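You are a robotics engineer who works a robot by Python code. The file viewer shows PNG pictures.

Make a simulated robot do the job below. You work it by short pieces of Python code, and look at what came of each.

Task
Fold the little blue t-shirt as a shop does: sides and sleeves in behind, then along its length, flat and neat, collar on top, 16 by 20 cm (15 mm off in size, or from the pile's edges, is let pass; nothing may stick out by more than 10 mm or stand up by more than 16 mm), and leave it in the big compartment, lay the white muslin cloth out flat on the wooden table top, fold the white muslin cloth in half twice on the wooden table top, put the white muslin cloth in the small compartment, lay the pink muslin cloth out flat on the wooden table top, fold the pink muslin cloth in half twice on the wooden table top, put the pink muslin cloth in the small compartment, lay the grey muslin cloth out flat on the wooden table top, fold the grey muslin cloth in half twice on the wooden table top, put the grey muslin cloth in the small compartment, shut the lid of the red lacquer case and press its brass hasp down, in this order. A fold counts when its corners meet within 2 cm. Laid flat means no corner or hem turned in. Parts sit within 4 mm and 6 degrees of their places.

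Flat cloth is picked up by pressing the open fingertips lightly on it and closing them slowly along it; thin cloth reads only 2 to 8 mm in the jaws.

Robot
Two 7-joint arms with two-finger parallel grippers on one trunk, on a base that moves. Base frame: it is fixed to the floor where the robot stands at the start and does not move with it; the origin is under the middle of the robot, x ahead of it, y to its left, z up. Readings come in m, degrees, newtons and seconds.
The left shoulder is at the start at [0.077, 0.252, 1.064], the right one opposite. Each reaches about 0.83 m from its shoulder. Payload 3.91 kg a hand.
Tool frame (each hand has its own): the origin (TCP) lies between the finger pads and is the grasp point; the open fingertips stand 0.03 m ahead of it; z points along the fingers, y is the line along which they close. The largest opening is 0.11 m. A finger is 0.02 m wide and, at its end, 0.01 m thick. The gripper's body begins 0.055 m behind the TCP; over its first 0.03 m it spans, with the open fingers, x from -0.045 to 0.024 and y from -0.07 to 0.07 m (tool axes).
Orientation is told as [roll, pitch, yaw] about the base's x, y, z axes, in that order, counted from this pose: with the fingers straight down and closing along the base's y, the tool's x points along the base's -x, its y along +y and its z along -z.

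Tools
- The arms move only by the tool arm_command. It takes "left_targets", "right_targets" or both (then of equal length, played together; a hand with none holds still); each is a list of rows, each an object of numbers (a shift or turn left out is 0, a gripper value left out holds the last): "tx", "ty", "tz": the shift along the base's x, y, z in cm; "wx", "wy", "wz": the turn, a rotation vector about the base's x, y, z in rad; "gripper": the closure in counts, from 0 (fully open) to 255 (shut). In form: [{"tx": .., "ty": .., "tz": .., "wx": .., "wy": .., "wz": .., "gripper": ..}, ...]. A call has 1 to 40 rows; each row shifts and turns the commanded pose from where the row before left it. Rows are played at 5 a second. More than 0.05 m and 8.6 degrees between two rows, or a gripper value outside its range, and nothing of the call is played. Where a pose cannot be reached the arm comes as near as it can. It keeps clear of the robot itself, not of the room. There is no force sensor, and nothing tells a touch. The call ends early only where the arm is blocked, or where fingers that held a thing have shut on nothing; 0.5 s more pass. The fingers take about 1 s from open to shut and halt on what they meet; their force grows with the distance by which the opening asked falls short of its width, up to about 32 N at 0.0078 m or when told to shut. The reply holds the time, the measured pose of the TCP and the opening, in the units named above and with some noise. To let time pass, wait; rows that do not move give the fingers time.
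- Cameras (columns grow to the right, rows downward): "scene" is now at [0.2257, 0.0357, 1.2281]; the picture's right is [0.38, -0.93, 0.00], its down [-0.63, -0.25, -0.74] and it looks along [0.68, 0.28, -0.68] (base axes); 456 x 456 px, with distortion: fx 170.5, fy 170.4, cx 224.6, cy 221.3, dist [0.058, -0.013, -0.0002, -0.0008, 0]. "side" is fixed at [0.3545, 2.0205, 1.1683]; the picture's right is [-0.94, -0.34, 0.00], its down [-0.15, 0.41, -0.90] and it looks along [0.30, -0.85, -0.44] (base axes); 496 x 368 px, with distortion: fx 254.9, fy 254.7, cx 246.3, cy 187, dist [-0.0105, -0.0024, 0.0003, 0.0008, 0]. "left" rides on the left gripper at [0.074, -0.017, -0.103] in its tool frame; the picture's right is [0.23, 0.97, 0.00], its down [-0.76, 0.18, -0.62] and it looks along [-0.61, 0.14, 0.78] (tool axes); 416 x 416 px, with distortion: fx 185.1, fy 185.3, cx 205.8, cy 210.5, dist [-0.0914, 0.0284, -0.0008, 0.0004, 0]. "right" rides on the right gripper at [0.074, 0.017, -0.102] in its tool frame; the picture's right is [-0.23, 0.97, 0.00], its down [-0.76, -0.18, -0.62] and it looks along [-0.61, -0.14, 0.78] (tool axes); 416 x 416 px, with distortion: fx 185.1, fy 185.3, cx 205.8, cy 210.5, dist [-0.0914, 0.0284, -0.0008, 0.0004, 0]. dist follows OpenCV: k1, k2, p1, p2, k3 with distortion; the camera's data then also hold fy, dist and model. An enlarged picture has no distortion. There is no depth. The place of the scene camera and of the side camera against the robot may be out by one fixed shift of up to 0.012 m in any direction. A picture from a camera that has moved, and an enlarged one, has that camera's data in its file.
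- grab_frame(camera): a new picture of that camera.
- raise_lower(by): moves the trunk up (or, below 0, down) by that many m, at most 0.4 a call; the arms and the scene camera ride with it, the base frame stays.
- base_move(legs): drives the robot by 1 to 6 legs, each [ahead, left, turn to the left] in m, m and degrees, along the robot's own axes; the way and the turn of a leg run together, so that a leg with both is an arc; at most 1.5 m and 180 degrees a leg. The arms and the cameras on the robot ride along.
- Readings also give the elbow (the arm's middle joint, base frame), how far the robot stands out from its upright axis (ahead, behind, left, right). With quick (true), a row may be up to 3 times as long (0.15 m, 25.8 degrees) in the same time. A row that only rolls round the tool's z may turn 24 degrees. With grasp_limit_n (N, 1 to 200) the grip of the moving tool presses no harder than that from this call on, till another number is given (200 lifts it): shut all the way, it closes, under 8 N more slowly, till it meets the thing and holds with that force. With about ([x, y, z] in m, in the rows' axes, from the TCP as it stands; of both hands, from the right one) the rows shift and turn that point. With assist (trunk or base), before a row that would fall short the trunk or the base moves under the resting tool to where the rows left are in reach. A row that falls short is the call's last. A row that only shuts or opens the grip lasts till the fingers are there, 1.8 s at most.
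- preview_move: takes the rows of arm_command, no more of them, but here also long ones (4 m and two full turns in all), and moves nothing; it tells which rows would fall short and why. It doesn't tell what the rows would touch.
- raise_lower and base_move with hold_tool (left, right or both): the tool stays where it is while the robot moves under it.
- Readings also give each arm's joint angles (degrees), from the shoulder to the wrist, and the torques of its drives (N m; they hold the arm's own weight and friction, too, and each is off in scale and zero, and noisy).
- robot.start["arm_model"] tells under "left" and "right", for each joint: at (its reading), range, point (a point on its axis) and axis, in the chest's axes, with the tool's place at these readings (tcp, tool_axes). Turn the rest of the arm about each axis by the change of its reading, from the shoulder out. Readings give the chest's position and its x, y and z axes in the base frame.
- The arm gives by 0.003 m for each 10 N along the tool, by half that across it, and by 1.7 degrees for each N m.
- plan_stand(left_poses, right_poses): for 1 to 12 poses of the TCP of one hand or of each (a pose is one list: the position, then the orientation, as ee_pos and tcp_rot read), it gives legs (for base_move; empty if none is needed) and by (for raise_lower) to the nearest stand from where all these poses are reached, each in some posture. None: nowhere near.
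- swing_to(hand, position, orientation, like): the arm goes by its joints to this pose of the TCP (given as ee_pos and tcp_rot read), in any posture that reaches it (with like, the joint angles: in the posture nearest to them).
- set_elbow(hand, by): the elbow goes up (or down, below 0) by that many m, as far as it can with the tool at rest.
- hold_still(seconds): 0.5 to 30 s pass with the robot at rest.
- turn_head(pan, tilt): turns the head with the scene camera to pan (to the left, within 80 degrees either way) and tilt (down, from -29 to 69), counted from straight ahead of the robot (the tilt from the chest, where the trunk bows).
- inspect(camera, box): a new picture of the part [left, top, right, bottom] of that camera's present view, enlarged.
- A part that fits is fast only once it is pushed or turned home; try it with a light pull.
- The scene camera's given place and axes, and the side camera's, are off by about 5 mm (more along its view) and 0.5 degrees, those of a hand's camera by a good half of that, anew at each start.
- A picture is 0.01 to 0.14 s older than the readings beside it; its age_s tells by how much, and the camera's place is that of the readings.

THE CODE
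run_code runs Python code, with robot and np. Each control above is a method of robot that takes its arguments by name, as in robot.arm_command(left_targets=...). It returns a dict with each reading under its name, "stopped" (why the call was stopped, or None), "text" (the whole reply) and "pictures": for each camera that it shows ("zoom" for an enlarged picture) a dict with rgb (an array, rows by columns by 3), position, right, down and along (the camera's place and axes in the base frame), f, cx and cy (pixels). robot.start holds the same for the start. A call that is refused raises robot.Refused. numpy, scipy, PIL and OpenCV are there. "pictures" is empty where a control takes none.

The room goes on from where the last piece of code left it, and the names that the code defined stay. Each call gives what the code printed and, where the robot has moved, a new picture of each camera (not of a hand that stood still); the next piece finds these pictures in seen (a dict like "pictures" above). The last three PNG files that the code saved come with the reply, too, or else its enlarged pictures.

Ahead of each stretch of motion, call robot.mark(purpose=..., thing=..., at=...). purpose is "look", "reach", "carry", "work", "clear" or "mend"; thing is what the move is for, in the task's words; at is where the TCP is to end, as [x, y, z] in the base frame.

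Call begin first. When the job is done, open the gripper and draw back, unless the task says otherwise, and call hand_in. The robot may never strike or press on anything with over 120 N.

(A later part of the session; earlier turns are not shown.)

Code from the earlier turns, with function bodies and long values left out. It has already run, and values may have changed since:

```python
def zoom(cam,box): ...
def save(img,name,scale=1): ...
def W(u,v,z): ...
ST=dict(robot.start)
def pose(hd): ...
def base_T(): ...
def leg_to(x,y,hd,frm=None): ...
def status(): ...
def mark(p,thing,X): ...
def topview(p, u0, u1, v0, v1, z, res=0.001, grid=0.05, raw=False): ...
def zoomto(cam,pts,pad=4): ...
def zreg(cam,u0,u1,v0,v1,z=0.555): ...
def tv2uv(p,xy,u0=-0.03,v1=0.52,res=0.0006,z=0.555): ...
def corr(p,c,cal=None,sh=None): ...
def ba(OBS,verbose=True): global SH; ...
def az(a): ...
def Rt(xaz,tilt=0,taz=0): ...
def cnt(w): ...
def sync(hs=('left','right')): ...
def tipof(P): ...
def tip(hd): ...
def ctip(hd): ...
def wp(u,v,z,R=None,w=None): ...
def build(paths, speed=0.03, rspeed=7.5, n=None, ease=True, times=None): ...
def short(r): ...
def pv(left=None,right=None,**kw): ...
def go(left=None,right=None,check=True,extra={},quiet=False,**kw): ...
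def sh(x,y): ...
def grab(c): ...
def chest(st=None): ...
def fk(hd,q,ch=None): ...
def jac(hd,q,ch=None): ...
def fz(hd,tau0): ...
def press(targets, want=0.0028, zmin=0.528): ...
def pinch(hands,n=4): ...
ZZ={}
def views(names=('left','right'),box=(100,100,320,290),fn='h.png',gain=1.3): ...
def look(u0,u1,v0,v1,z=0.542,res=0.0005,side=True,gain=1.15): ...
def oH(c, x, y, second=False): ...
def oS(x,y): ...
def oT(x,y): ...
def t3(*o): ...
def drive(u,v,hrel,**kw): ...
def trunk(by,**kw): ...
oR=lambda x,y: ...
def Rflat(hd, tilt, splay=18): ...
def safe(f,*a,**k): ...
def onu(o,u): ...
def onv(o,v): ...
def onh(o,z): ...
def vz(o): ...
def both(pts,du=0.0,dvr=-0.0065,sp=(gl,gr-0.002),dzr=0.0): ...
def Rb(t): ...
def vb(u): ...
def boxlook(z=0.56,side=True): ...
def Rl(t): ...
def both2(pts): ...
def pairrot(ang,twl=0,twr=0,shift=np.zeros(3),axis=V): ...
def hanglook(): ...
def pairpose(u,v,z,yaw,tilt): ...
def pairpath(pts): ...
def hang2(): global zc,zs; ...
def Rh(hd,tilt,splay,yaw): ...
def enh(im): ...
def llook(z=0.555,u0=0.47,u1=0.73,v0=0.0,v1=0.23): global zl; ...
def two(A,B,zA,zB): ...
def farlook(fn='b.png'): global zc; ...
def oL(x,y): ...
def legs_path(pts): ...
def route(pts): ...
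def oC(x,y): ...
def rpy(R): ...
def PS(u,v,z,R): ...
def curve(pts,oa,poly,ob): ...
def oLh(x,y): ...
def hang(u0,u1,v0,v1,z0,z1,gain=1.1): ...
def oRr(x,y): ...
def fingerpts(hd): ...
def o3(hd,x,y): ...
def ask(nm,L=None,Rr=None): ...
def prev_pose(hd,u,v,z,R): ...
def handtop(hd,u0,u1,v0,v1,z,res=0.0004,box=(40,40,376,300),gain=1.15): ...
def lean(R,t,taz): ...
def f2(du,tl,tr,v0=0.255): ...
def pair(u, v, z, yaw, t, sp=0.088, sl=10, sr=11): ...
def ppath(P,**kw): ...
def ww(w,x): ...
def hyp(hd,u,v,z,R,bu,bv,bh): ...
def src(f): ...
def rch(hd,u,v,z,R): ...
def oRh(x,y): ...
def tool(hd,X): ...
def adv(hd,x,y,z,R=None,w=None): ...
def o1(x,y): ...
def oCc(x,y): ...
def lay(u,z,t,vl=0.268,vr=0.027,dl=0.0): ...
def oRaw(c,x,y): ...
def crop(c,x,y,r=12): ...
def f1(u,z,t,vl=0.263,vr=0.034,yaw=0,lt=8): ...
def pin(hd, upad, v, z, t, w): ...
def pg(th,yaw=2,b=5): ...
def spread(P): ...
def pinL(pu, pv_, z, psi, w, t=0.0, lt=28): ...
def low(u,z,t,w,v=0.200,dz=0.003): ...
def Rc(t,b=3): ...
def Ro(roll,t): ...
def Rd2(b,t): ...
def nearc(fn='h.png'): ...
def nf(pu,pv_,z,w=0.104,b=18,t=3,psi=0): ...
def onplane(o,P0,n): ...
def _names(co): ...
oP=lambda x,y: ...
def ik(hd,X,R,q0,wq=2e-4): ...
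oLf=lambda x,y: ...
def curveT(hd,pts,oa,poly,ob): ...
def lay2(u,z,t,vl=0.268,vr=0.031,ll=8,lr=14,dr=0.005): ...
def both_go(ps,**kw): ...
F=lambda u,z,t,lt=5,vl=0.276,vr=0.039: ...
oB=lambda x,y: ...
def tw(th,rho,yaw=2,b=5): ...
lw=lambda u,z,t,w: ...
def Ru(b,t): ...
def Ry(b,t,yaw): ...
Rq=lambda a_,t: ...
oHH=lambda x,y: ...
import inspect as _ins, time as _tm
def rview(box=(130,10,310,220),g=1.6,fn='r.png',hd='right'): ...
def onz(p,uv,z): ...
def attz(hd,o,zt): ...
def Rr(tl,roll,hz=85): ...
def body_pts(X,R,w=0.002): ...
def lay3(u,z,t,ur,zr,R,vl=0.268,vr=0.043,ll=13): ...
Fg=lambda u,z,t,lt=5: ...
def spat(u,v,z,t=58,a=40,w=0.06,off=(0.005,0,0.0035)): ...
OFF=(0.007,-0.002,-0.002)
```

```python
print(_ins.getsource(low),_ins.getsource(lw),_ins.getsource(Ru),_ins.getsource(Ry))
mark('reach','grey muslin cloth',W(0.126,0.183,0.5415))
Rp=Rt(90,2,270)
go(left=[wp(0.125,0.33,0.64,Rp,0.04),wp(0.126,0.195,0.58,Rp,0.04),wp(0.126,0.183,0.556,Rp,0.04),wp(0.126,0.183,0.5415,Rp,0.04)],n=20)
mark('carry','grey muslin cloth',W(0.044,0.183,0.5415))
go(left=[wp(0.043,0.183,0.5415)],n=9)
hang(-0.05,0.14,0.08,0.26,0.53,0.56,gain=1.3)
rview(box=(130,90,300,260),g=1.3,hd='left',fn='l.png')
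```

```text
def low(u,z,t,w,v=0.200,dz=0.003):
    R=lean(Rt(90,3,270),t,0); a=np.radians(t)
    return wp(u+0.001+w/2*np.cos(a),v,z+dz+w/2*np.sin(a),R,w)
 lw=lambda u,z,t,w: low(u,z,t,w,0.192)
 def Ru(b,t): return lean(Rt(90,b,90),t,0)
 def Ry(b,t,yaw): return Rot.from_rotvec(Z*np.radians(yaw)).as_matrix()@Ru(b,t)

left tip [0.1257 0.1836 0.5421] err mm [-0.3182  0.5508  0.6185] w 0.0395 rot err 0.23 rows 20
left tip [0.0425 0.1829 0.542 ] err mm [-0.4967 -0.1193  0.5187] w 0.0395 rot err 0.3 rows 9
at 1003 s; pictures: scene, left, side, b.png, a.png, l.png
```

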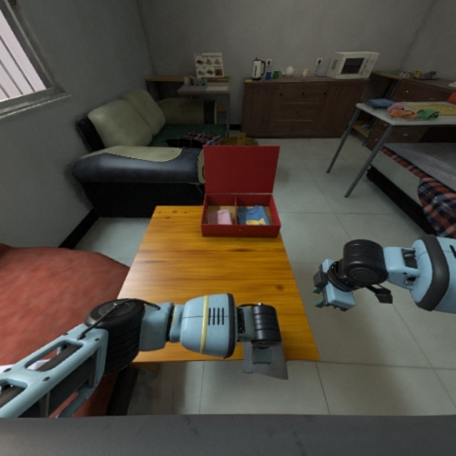

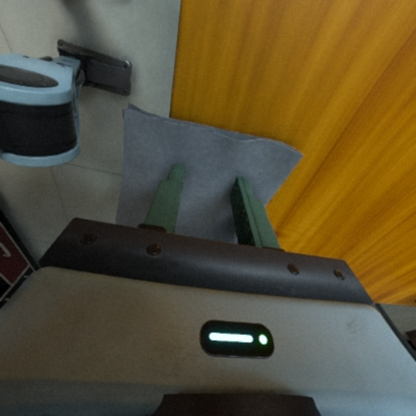

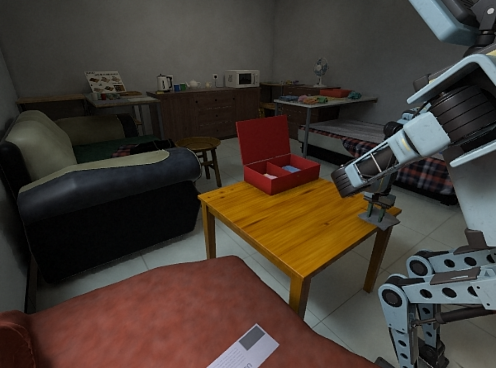

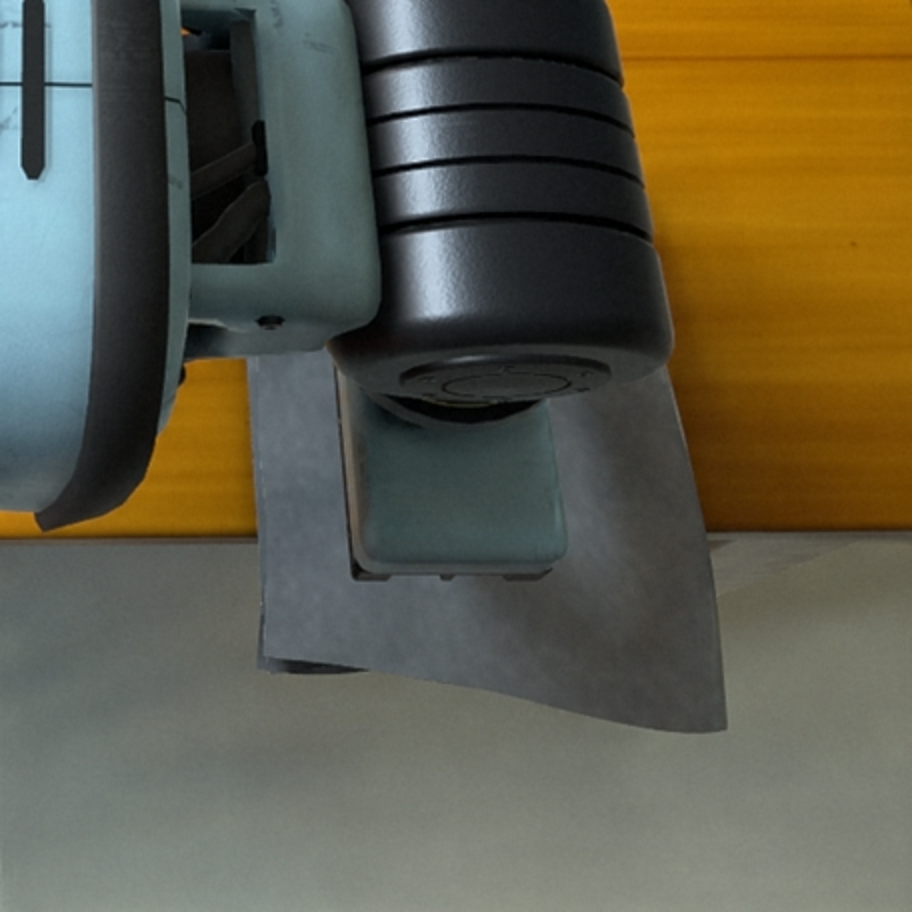

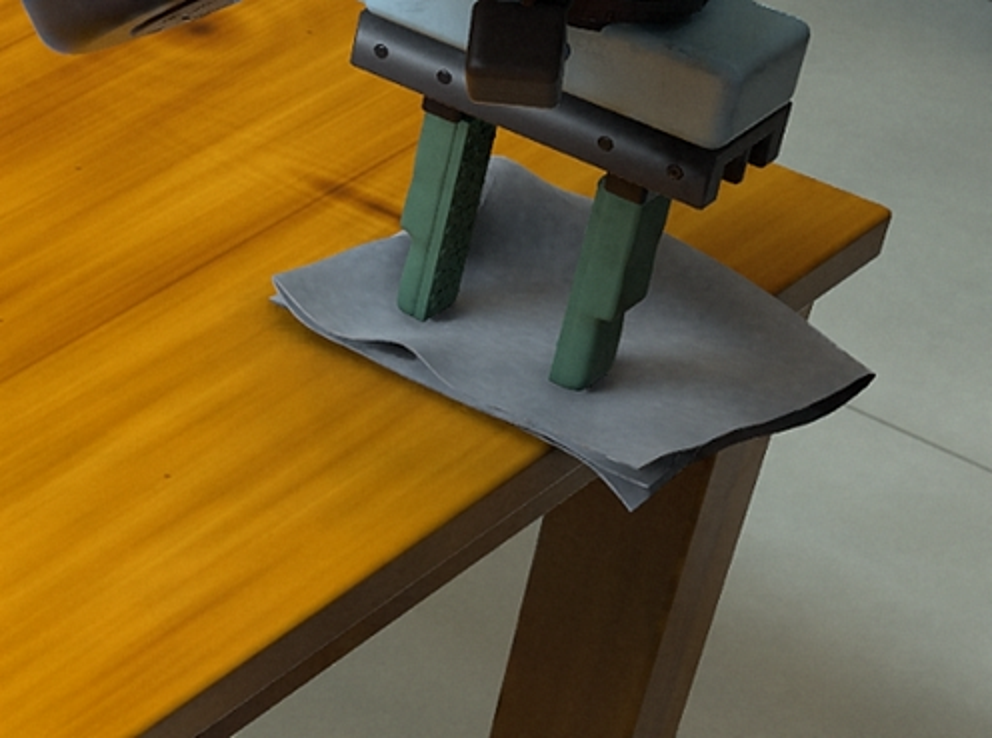

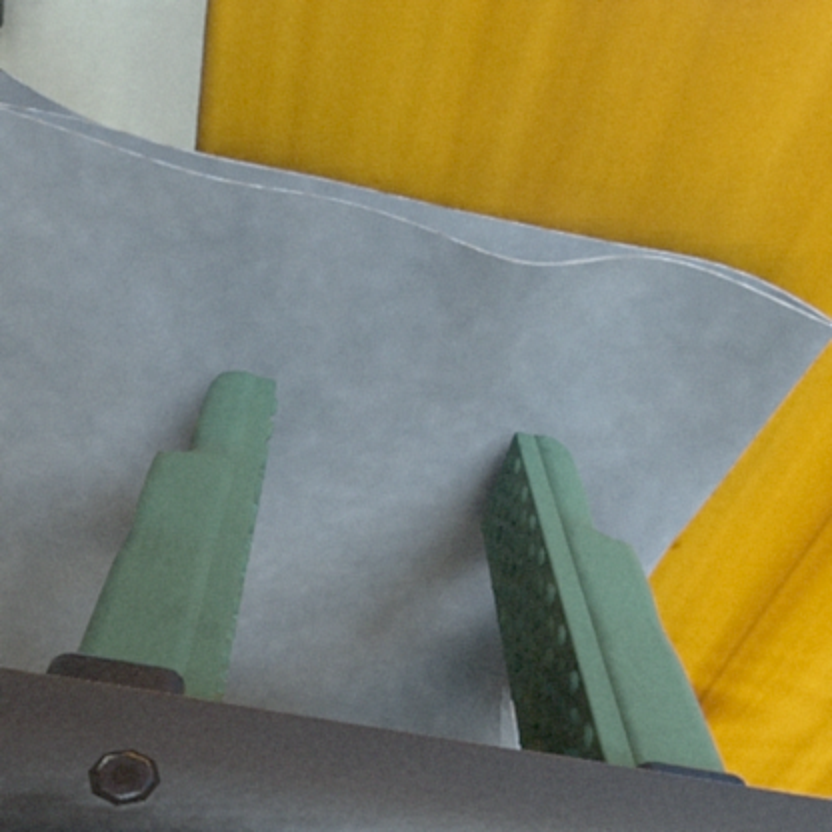

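```python
mark('reach','grey muslin cloth',W(0.0003,0.192,0.541))
go(left=[wp(0.041,0.184,0.57,lean(Rt(90,2,270),4,0),0.042),wp(-0.012,0.188,0.597,lean(Rt(90,3,270),32,0),0.048),low(-0.068,0.565,55,.052,.19),low(-0.068,0.545,62,.052,.19)],n=16)
rview(box=(120,60,320,260),g=1.5,hd='left',fn='l.png')
hang(-0.08,0.12,0.08,0.26,0.52,0.56,gain=1.3)
```

```text
left tip [-0.0553  0.1903  0.571 ] err mm [-0.525   0.2696  0.0097] w 0.0515 rot err 0.08 rows 16
at 1006 s; pictures: scene, left, side, l.png, b.png, a.png
```

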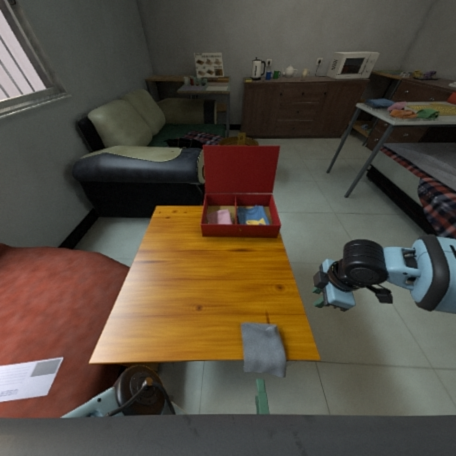

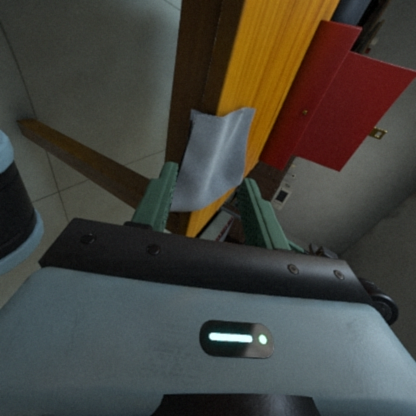

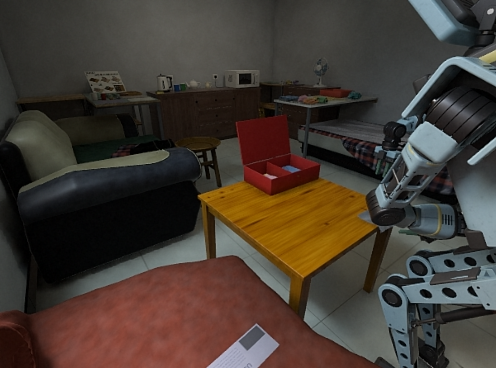

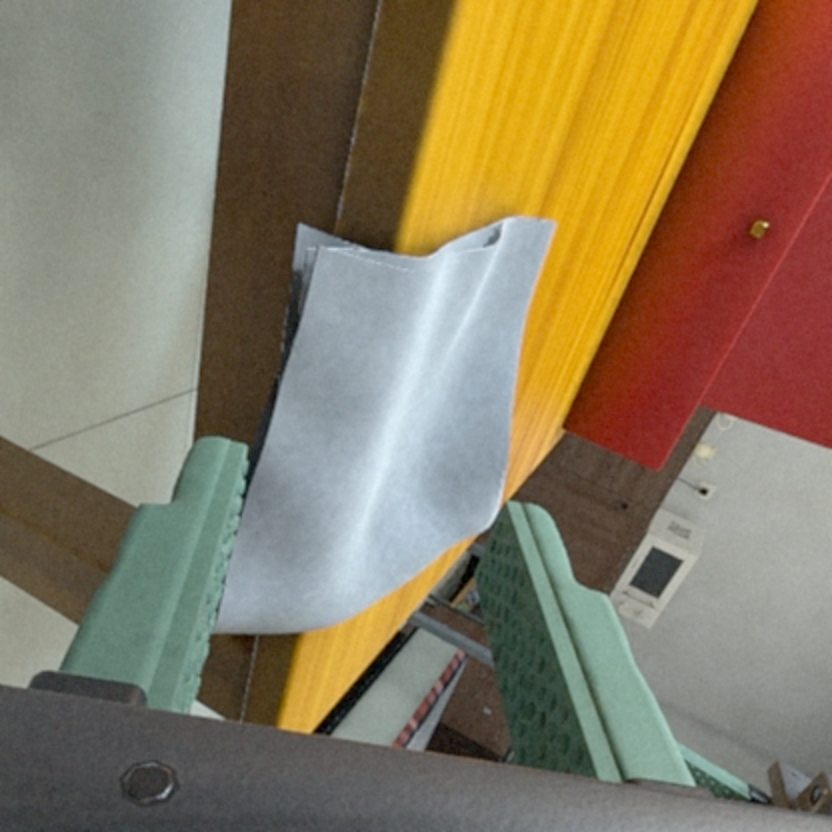

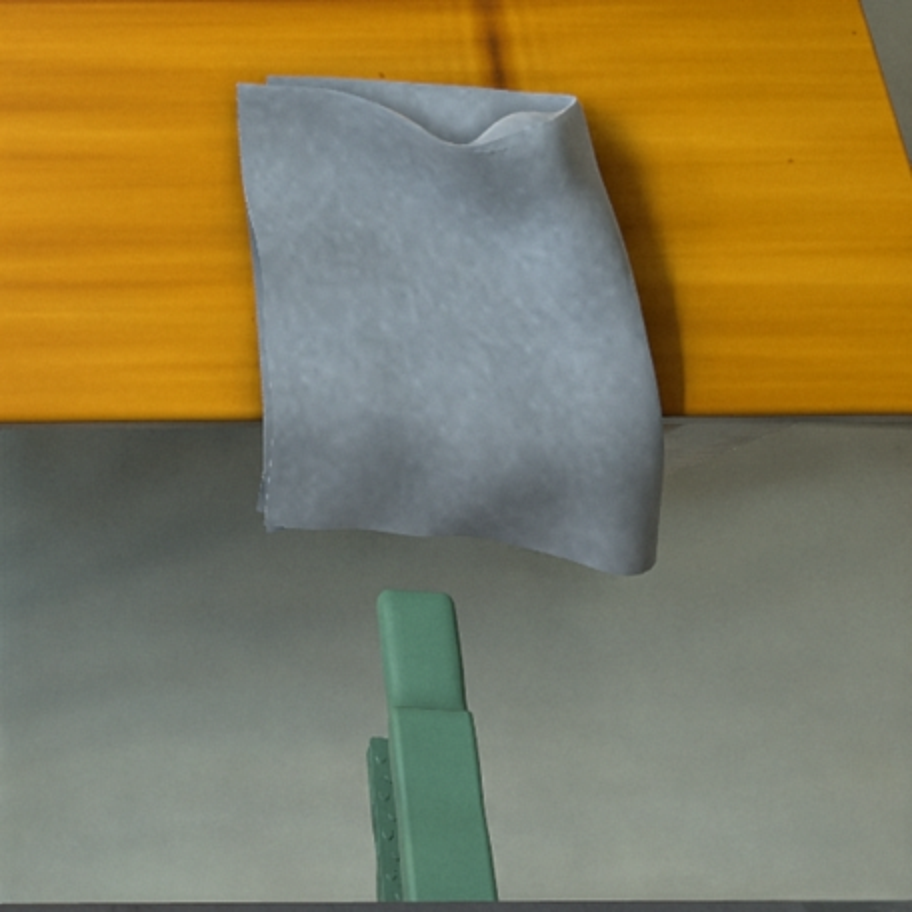

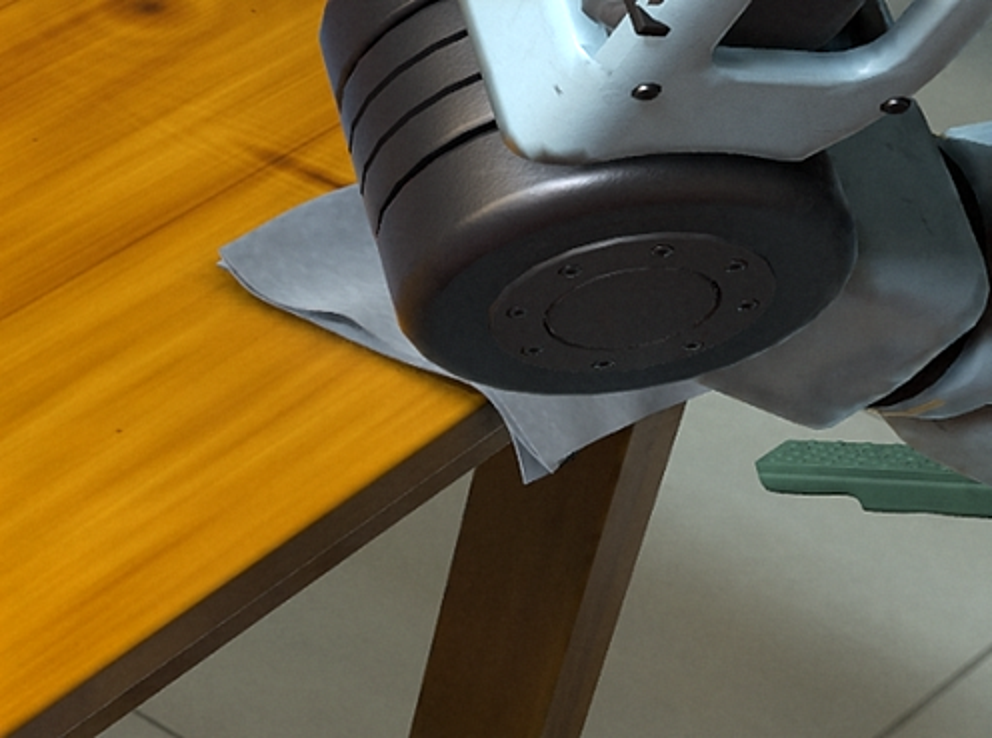

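```python
print('low corner',t3(oLh(300,223),oS(524,484)),t3(oC(258,511),oS(524,484)))
print('top corner',t3(oLh(319,247),oC(273,529)), t3(oS(553,470),oC(273,529)))
print('finger',t3(oLh(248,443),oS(756,465)), t3(oC(370,742),oS(756,465)))
print('hem'); curve([(340,528),(400,532),(450,537)],oC,[(319,247),(295,335),(275,400),(250,475),(225,590)],oLh)
print('low hem at v .19 (u=-0.018)',[onu(oLh(*p),-0.018).round(4) for p in [(290,290),(280,345),(266,405),(252,450)]])
```

```text
low corner (array([-0.0184,  0.229 ,  0.5208]), array([0.1, 0.1])) (array([-0.016 ,  0.2237,  0.5174]), array([0.4, 0.4]))
top corner (array([-0.0201,  0.2232,  0.5273]), array([3., 3.])) (array([-0.0213,  0.2198,  0.5243]), array([0.8, 0.8]))
finger (array([-0.0716,  0.2041,  0.5479]), array([0.1, 0.1])) (array([-0.0689,  0.1976,  0.5438]), array([0.7, 0.7]))
hem
(340, 528) [287. 360.] [-0.0203  0.1991  0.5245] [0. 0.]
(400, 532) [266. 426.] [-0.0212  0.1799  0.5221] [0.1 0.1]
(450, 537) [250. 474.] [-0.0221  0.1643  0.52  ] [0.1 0.1]
low hem at v .19 (u=-0.018) [array([-0.018 ,  0.2143,  0.5207]), array([-0.018 ,  0.2007,  0.5204]), array([-0.018 ,  0.1838,  0.5191]), array([-0.018 ,  0.1692,  0.517 ])]
at 1006 s; pictures: none, as the robot has not moved
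```

```python
go(left=[lw(-0.044,0.513,68,.052),lw(-0.024,0.505,70,.05),lw(-0.009,0.505,71,.048),lw(-0.006,0.520,73,.036),lw(-0.003,0.531,74,.022)],n=15)
rview(box=(130,90,290,250),g=1.5,hd='left',fn='l.png')
hang(-0.06,0.12,0.08,0.26,0.52,0.56,gain=1.3)
```

```text
left tip [0.0001 0.1918 0.544 ] err mm [-0.9094 -0.1911 -0.5415] w 0.0216 rot err 0.3 rows 15
at 1010 s; pictures: scene, left, side, l.png, b.png, a.png
```

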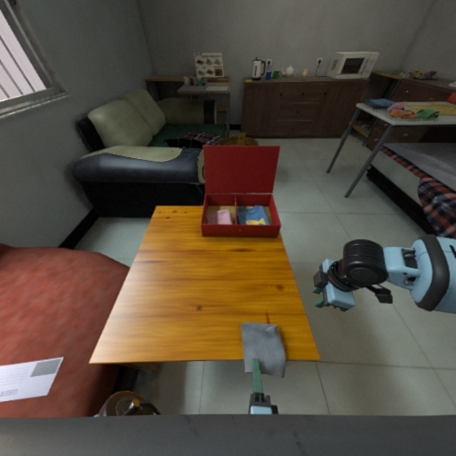

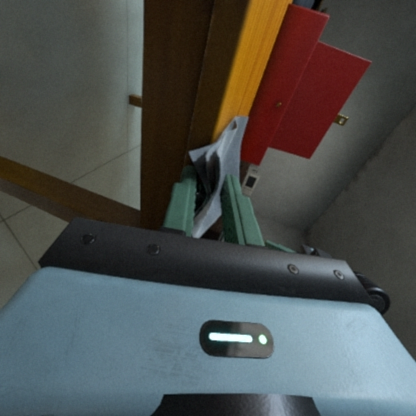

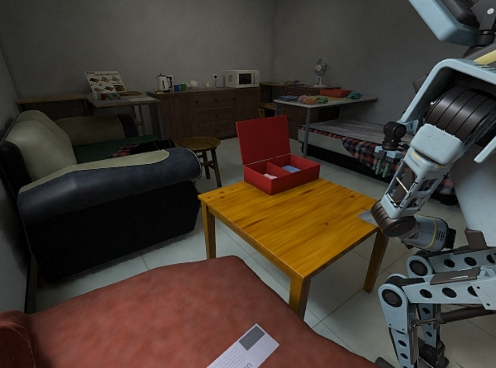

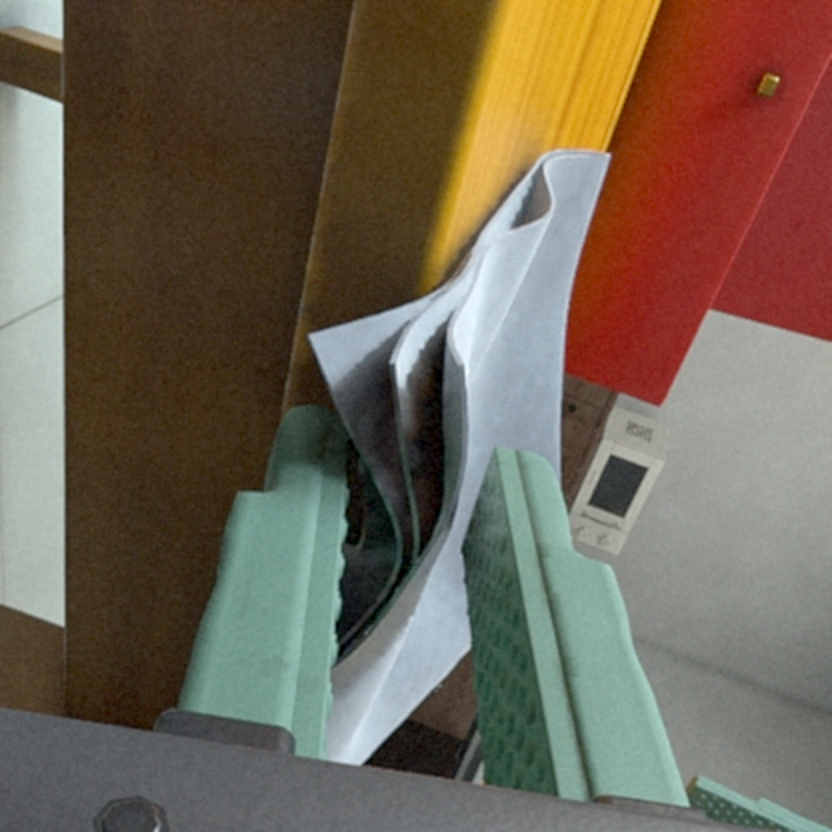

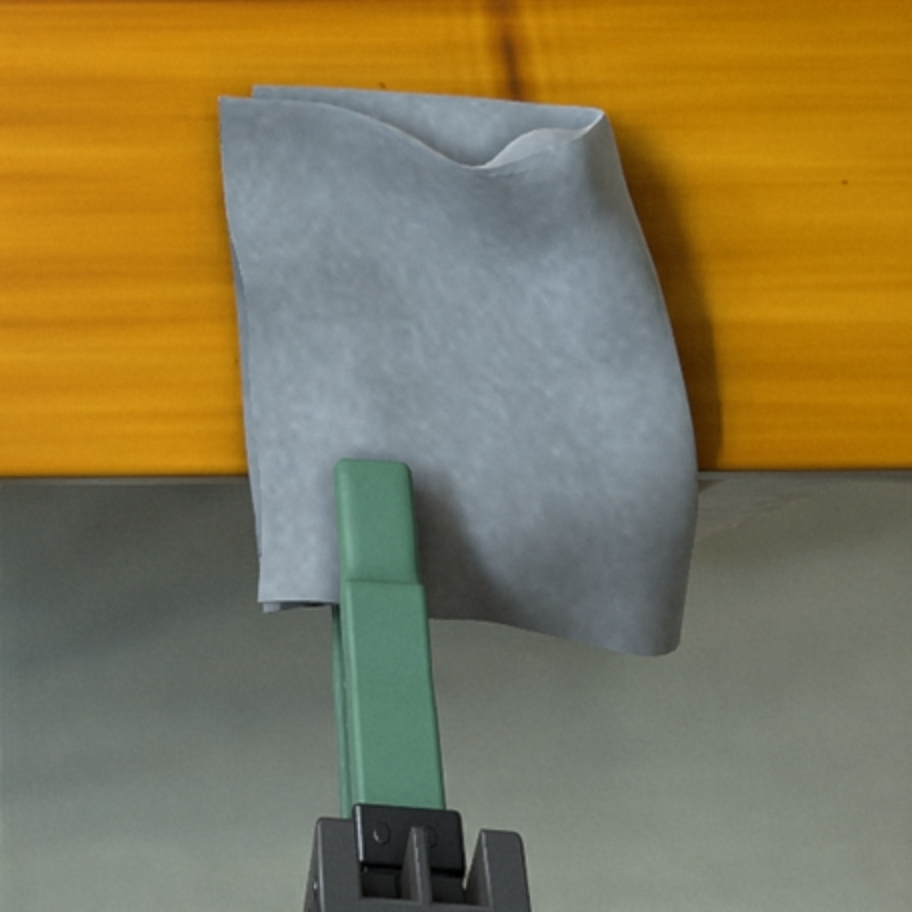

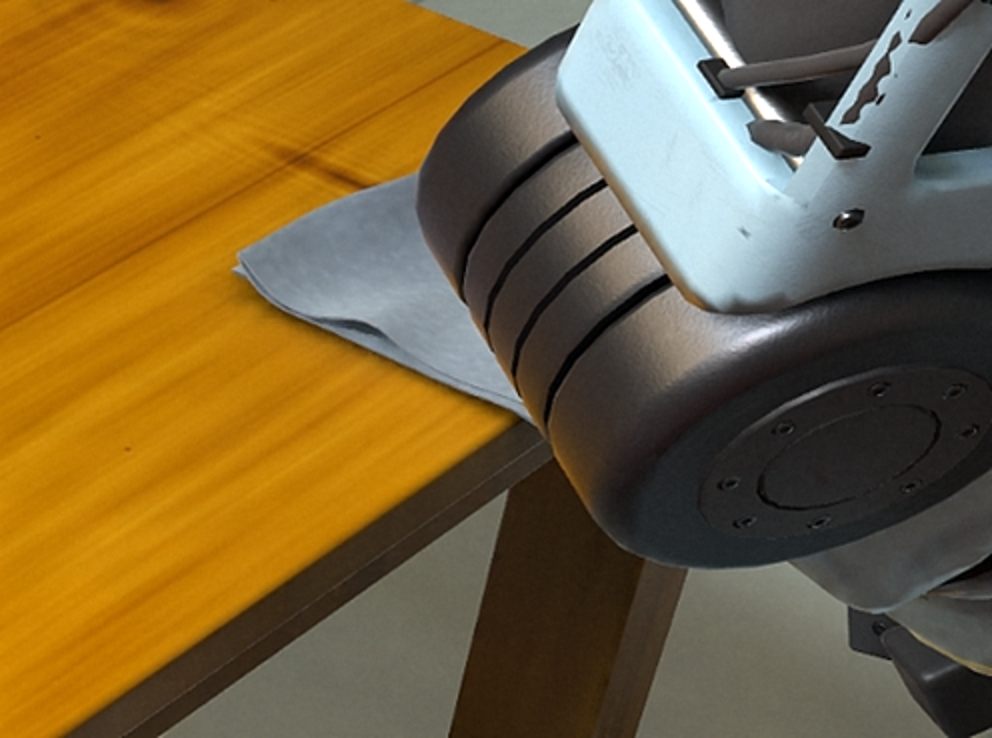

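```python
z=zoom('left',(178,140,242,228)); im=z['rgb'].astype(float); save(255*(np.clip(im/255*2.6,0,1))**0.6,'l.png',2)
```

```text
at 1010 s; pictures: l.png
```

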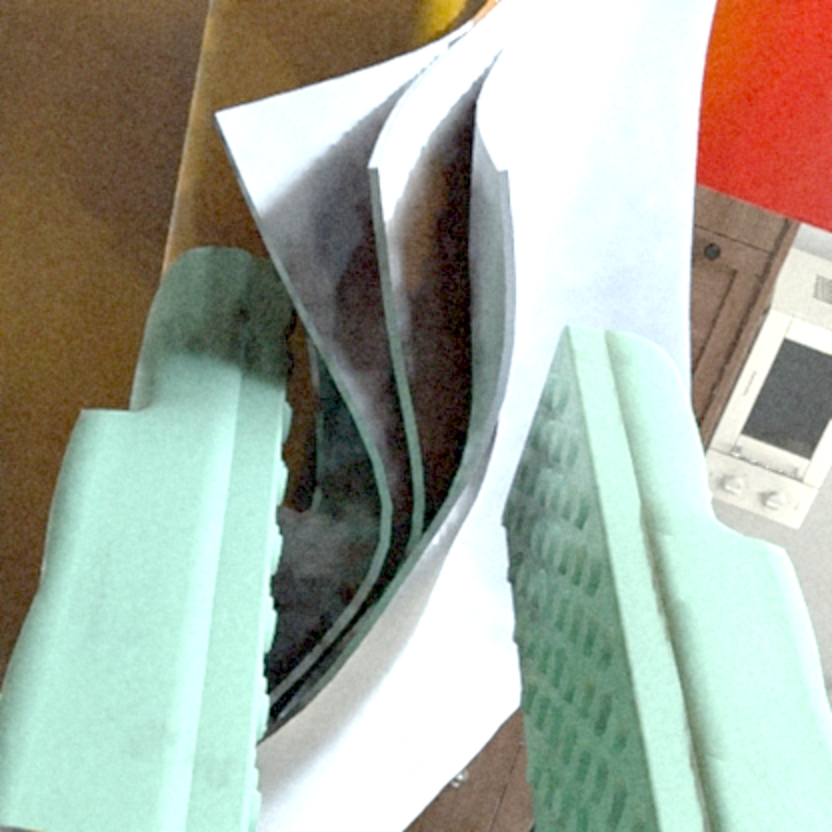

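```python
go(left=[wp(0.0003,0.192,0.541,lean(Rt(90,3,270),74,0),0.0)],n=5,ease=False)
print(ST['left_width'])
z=zoom('left',(170,130,258,218)); im=z['rgb'].astype(float); save(255*(np.clip(im/255*1.8,0,1))**0.7,'l.png',2)
hang(-0.06,0.12,0.08,0.26,0.52,0.56,gain=1.3)
```

```text
left tip [0.0003 0.1917 0.542 ] err mm [ 0.0436 -0.3049  1.0331] w 0.0034 rot err 0.35 rows 5
0.0034
at 1011 s; pictures: scene, left, side, l.png, b.png, a.png
```

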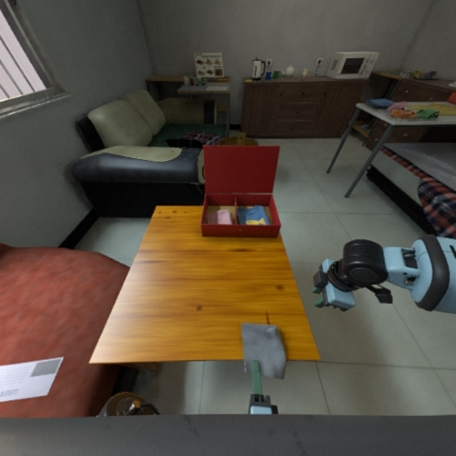

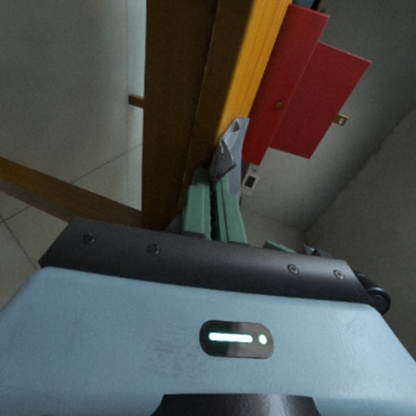

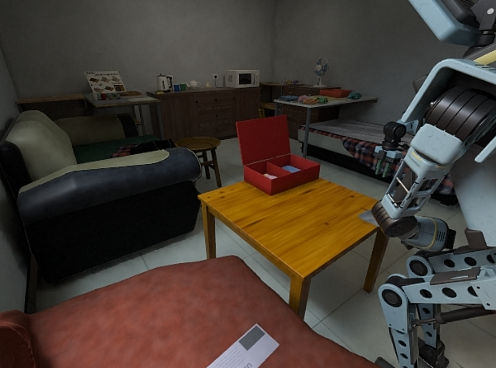

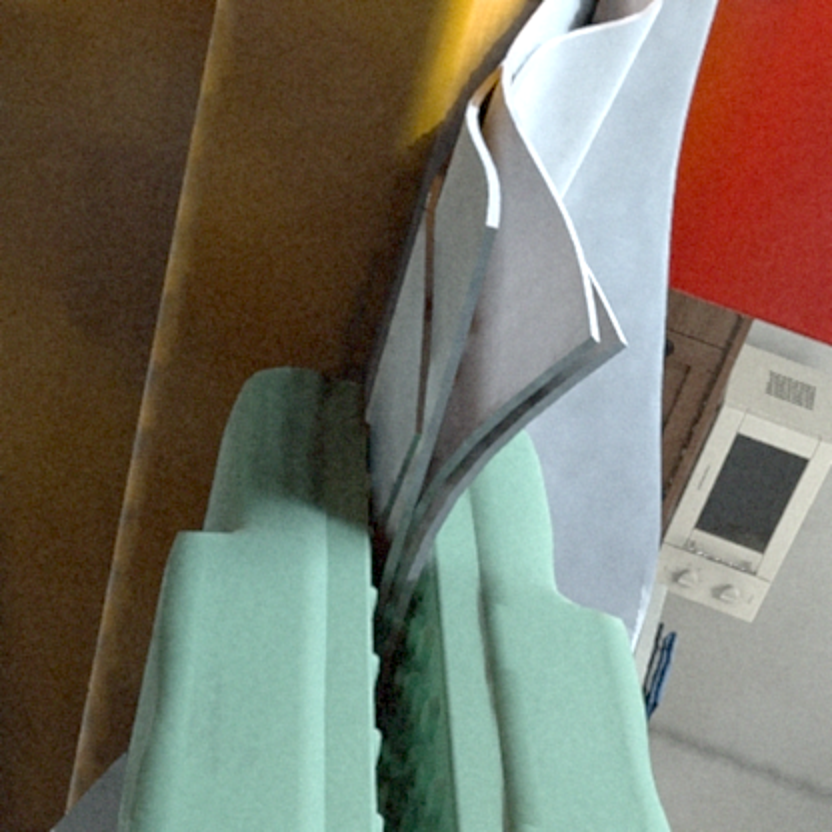

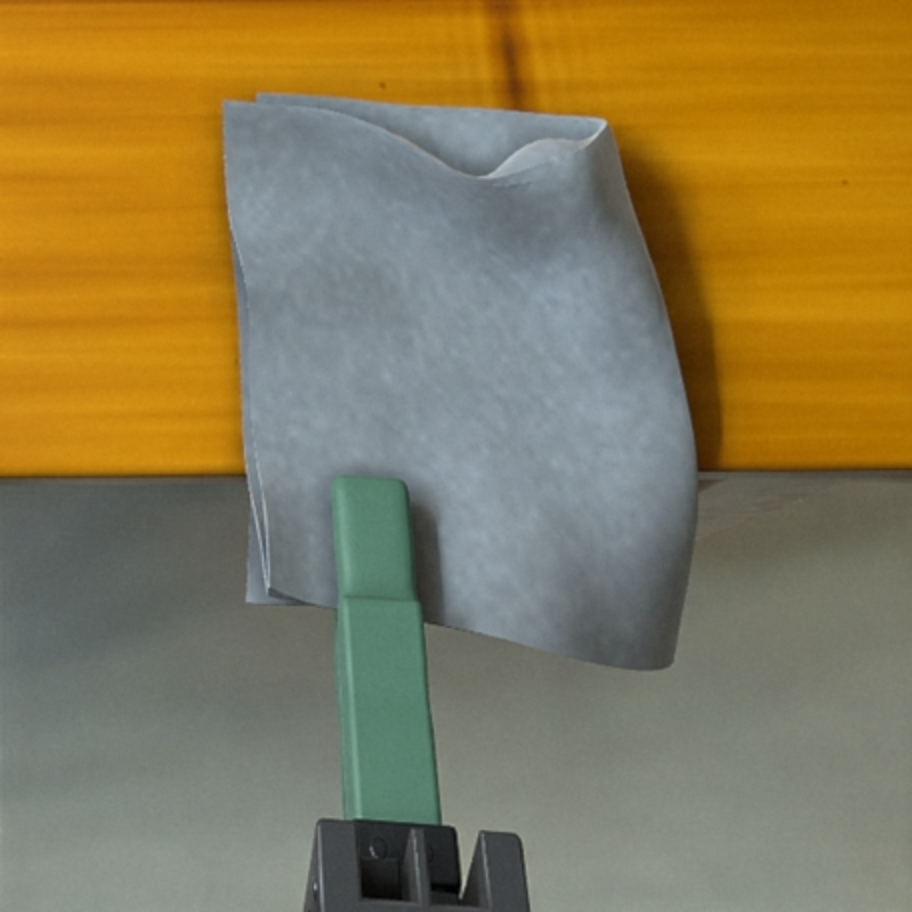

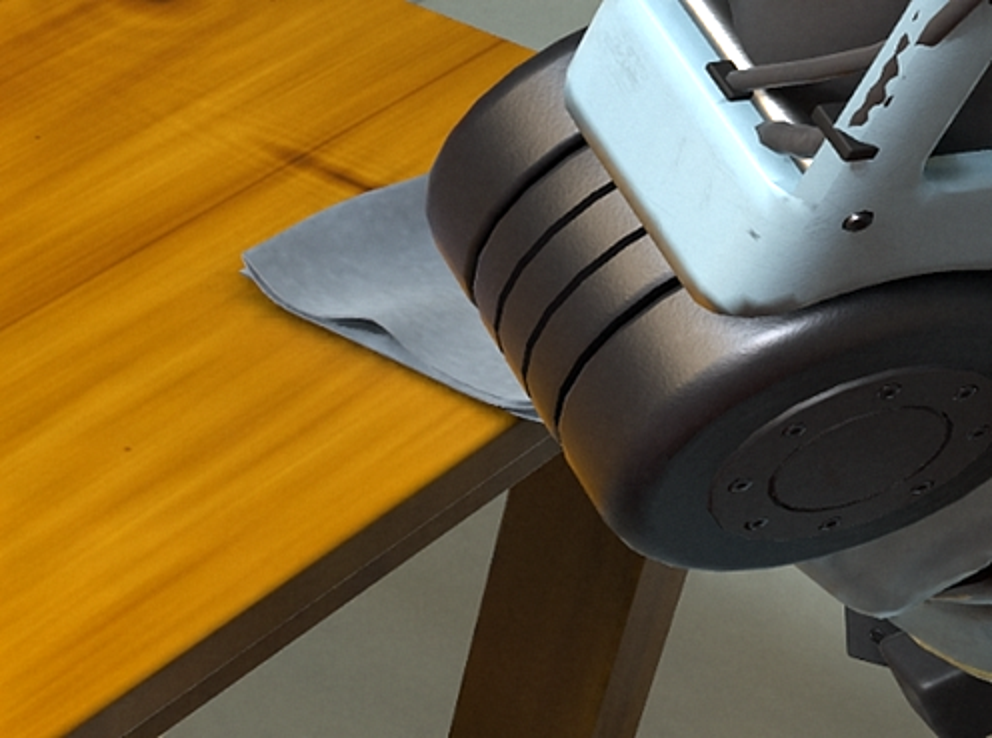

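```python
ZZ['left']=corr(z,'left')
for nm,p in (('L1',(418,432)),('L1 side',(432,200)),('L2',(492,226)),('L3',(597,342)),('L4',(626,345))):
    print(nm,[attz('left',oLh(*p),zt) for zt in (-0.03,-0.02,-0.01,0.0)])
mark('carry','grey muslin cloth',W(0.33,0.40,0.765))
go(left=[wp(0.008,0.192,0.572,Ru(0,58)),wp(0.035,0.195,0.618,Ru(6,38)),wp(0.08,0.205,0.662,Ru(14,22)),wp(0.2,0.30,0.73,Ru(17,20)),wp(0.33,0.40,0.765,Ru(18,20))],n=30)
z=zoom('left',(150,100,290,240)); ZZ['left']=corr(z,'left'); im=z['rgb'].astype(float); save(255*(np.clip(im/255*1.5,0,1))**0.7,'l.png',2)
hang(0.30,0.38,0.30,0.46,0.64,0.80,gain=1.5)
```

```text
L1 [array([ 0.0233, -0.0041, -0.03  ]), array([ 0.0184, -0.0024, -0.02  ]), array([ 0.0134, -0.0008, -0.01  ]), array([ 0.0084,  0.0009, -0.    ])]
L1 side [array([ 0.0385, -0.0073, -0.03  ]), array([ 0.035 , -0.0059, -0.02  ]), array([ 0.0315, -0.0045, -0.01  ]), array([ 0.028 , -0.0032, -0.    ])]
L2 [array([ 0.0378, -0.0033, -0.03  ]), array([ 0.0342, -0.0015, -0.02  ]), array([ 0.0307,  0.0002, -0.01  ]), array([0.0271, 0.002 , 0.    ])]
L3 [array([ 0.032 ,  0.0053, -0.03  ]), array([ 0.0279,  0.0079, -0.02  ]), array([ 0.0238,  0.0105, -0.01  ]), array([0.0197, 0.0131, 0.    ])]
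L4 [array([ 0.0323,  0.0072, -0.03  ]), array([ 0.0282,  0.01  , -0.02  ]), array([ 0.0241,  0.0127, -0.01  ]), array([ 0.02  ,  0.0155, -0.    ])]
left tip [0.3293 0.4002 0.7658] err mm [-0.7491  0.165   0.7821] w 0.0034 rot err 0.5 rows 30
at 1019 s; pictures: scene, left, side, l.png, b.png, a.png
```

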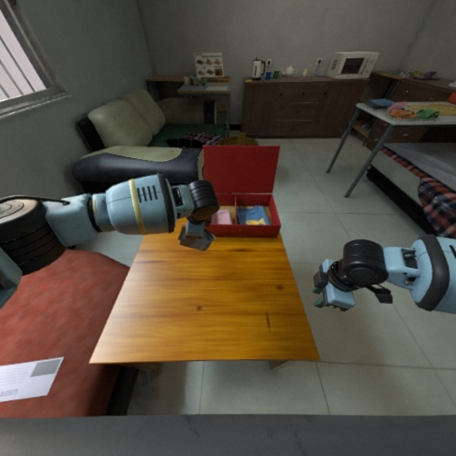

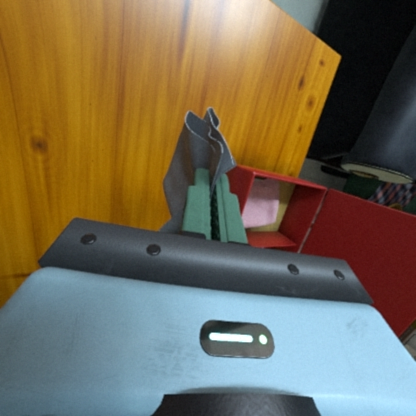

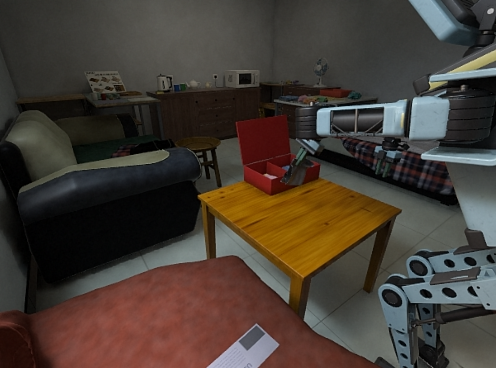

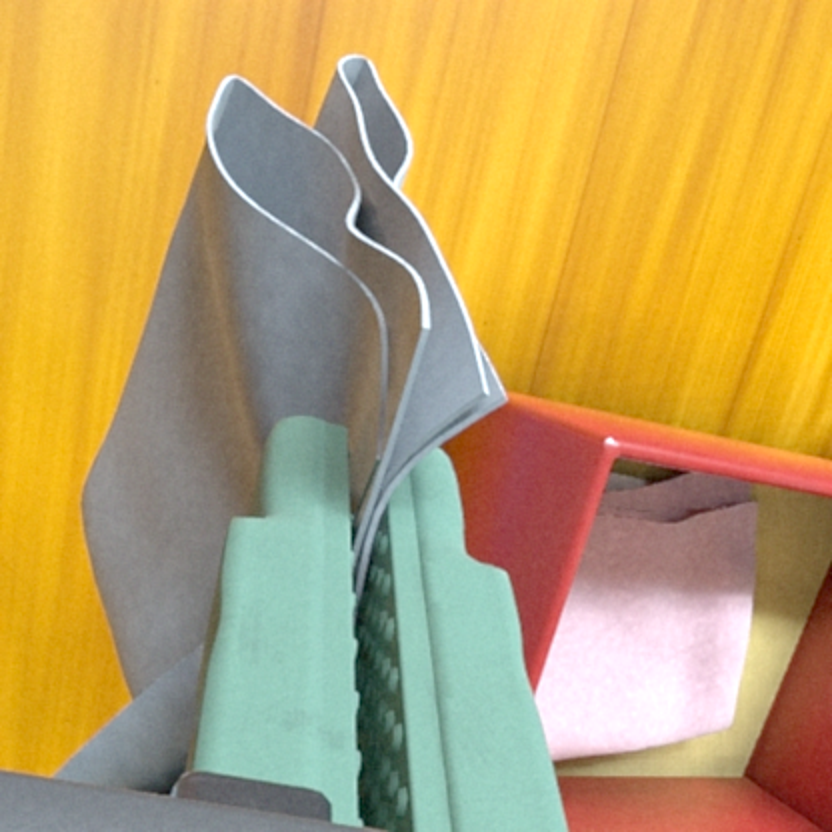

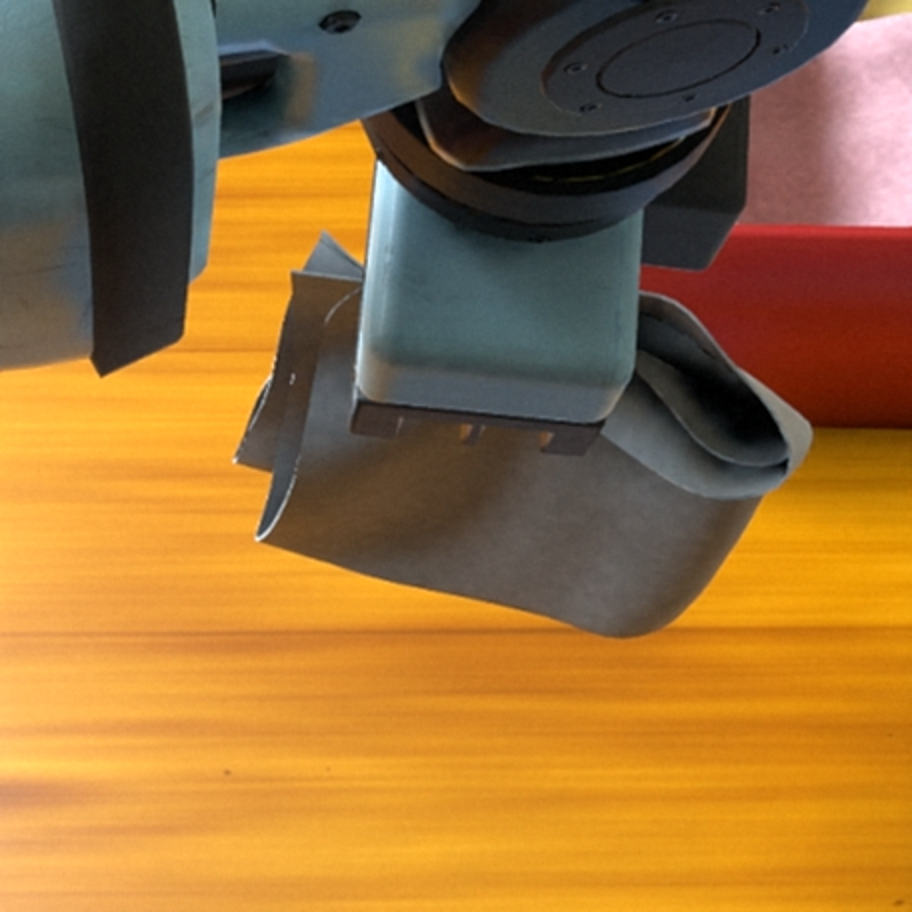

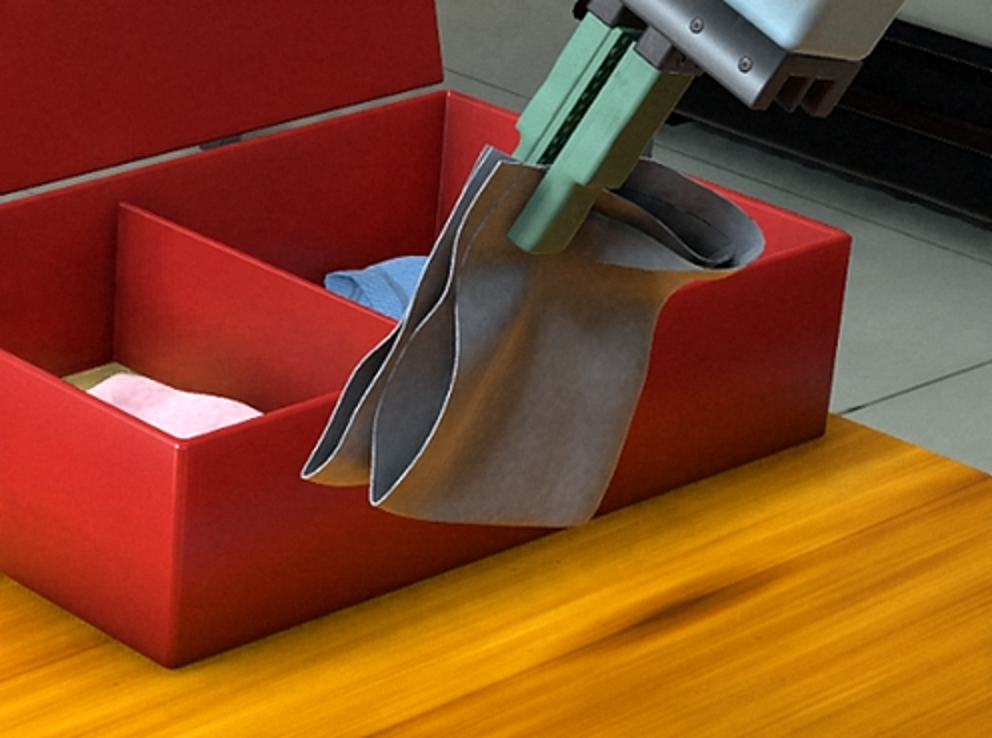

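```python
p,R=pose('left'); tp=p+R[:,2]*0.03
pts=[tp+R@np.array([x,y,z]) for x in(-0.02,0.045) for y in(-0.01,0.01) for z in(-0.04,0.03)]
z1=zoomto('side',pts); ZZ['side']=corr(z1,'side'); save(255*np.clip(z1['rgb']/255*2.0,0,1)**0.7,'a.png',2)
z1=zoomto('scene',pts); ZZ['scene']=corr(z1,'scene'); save(255*np.clip(z1['rgb']/255*2.2,0,1)**0.7,'b.png',2)
z=zoom('left',(185,135,255,205)); ZZ['left']=corr(z,'left'); im=z['rgb'].astype(float); save(255*(np.clip(im/255*1.4,0,1))**0.8,'l.png',2)
```

```text
at 1019 s; pictures: a.png, b.png, l.png
```

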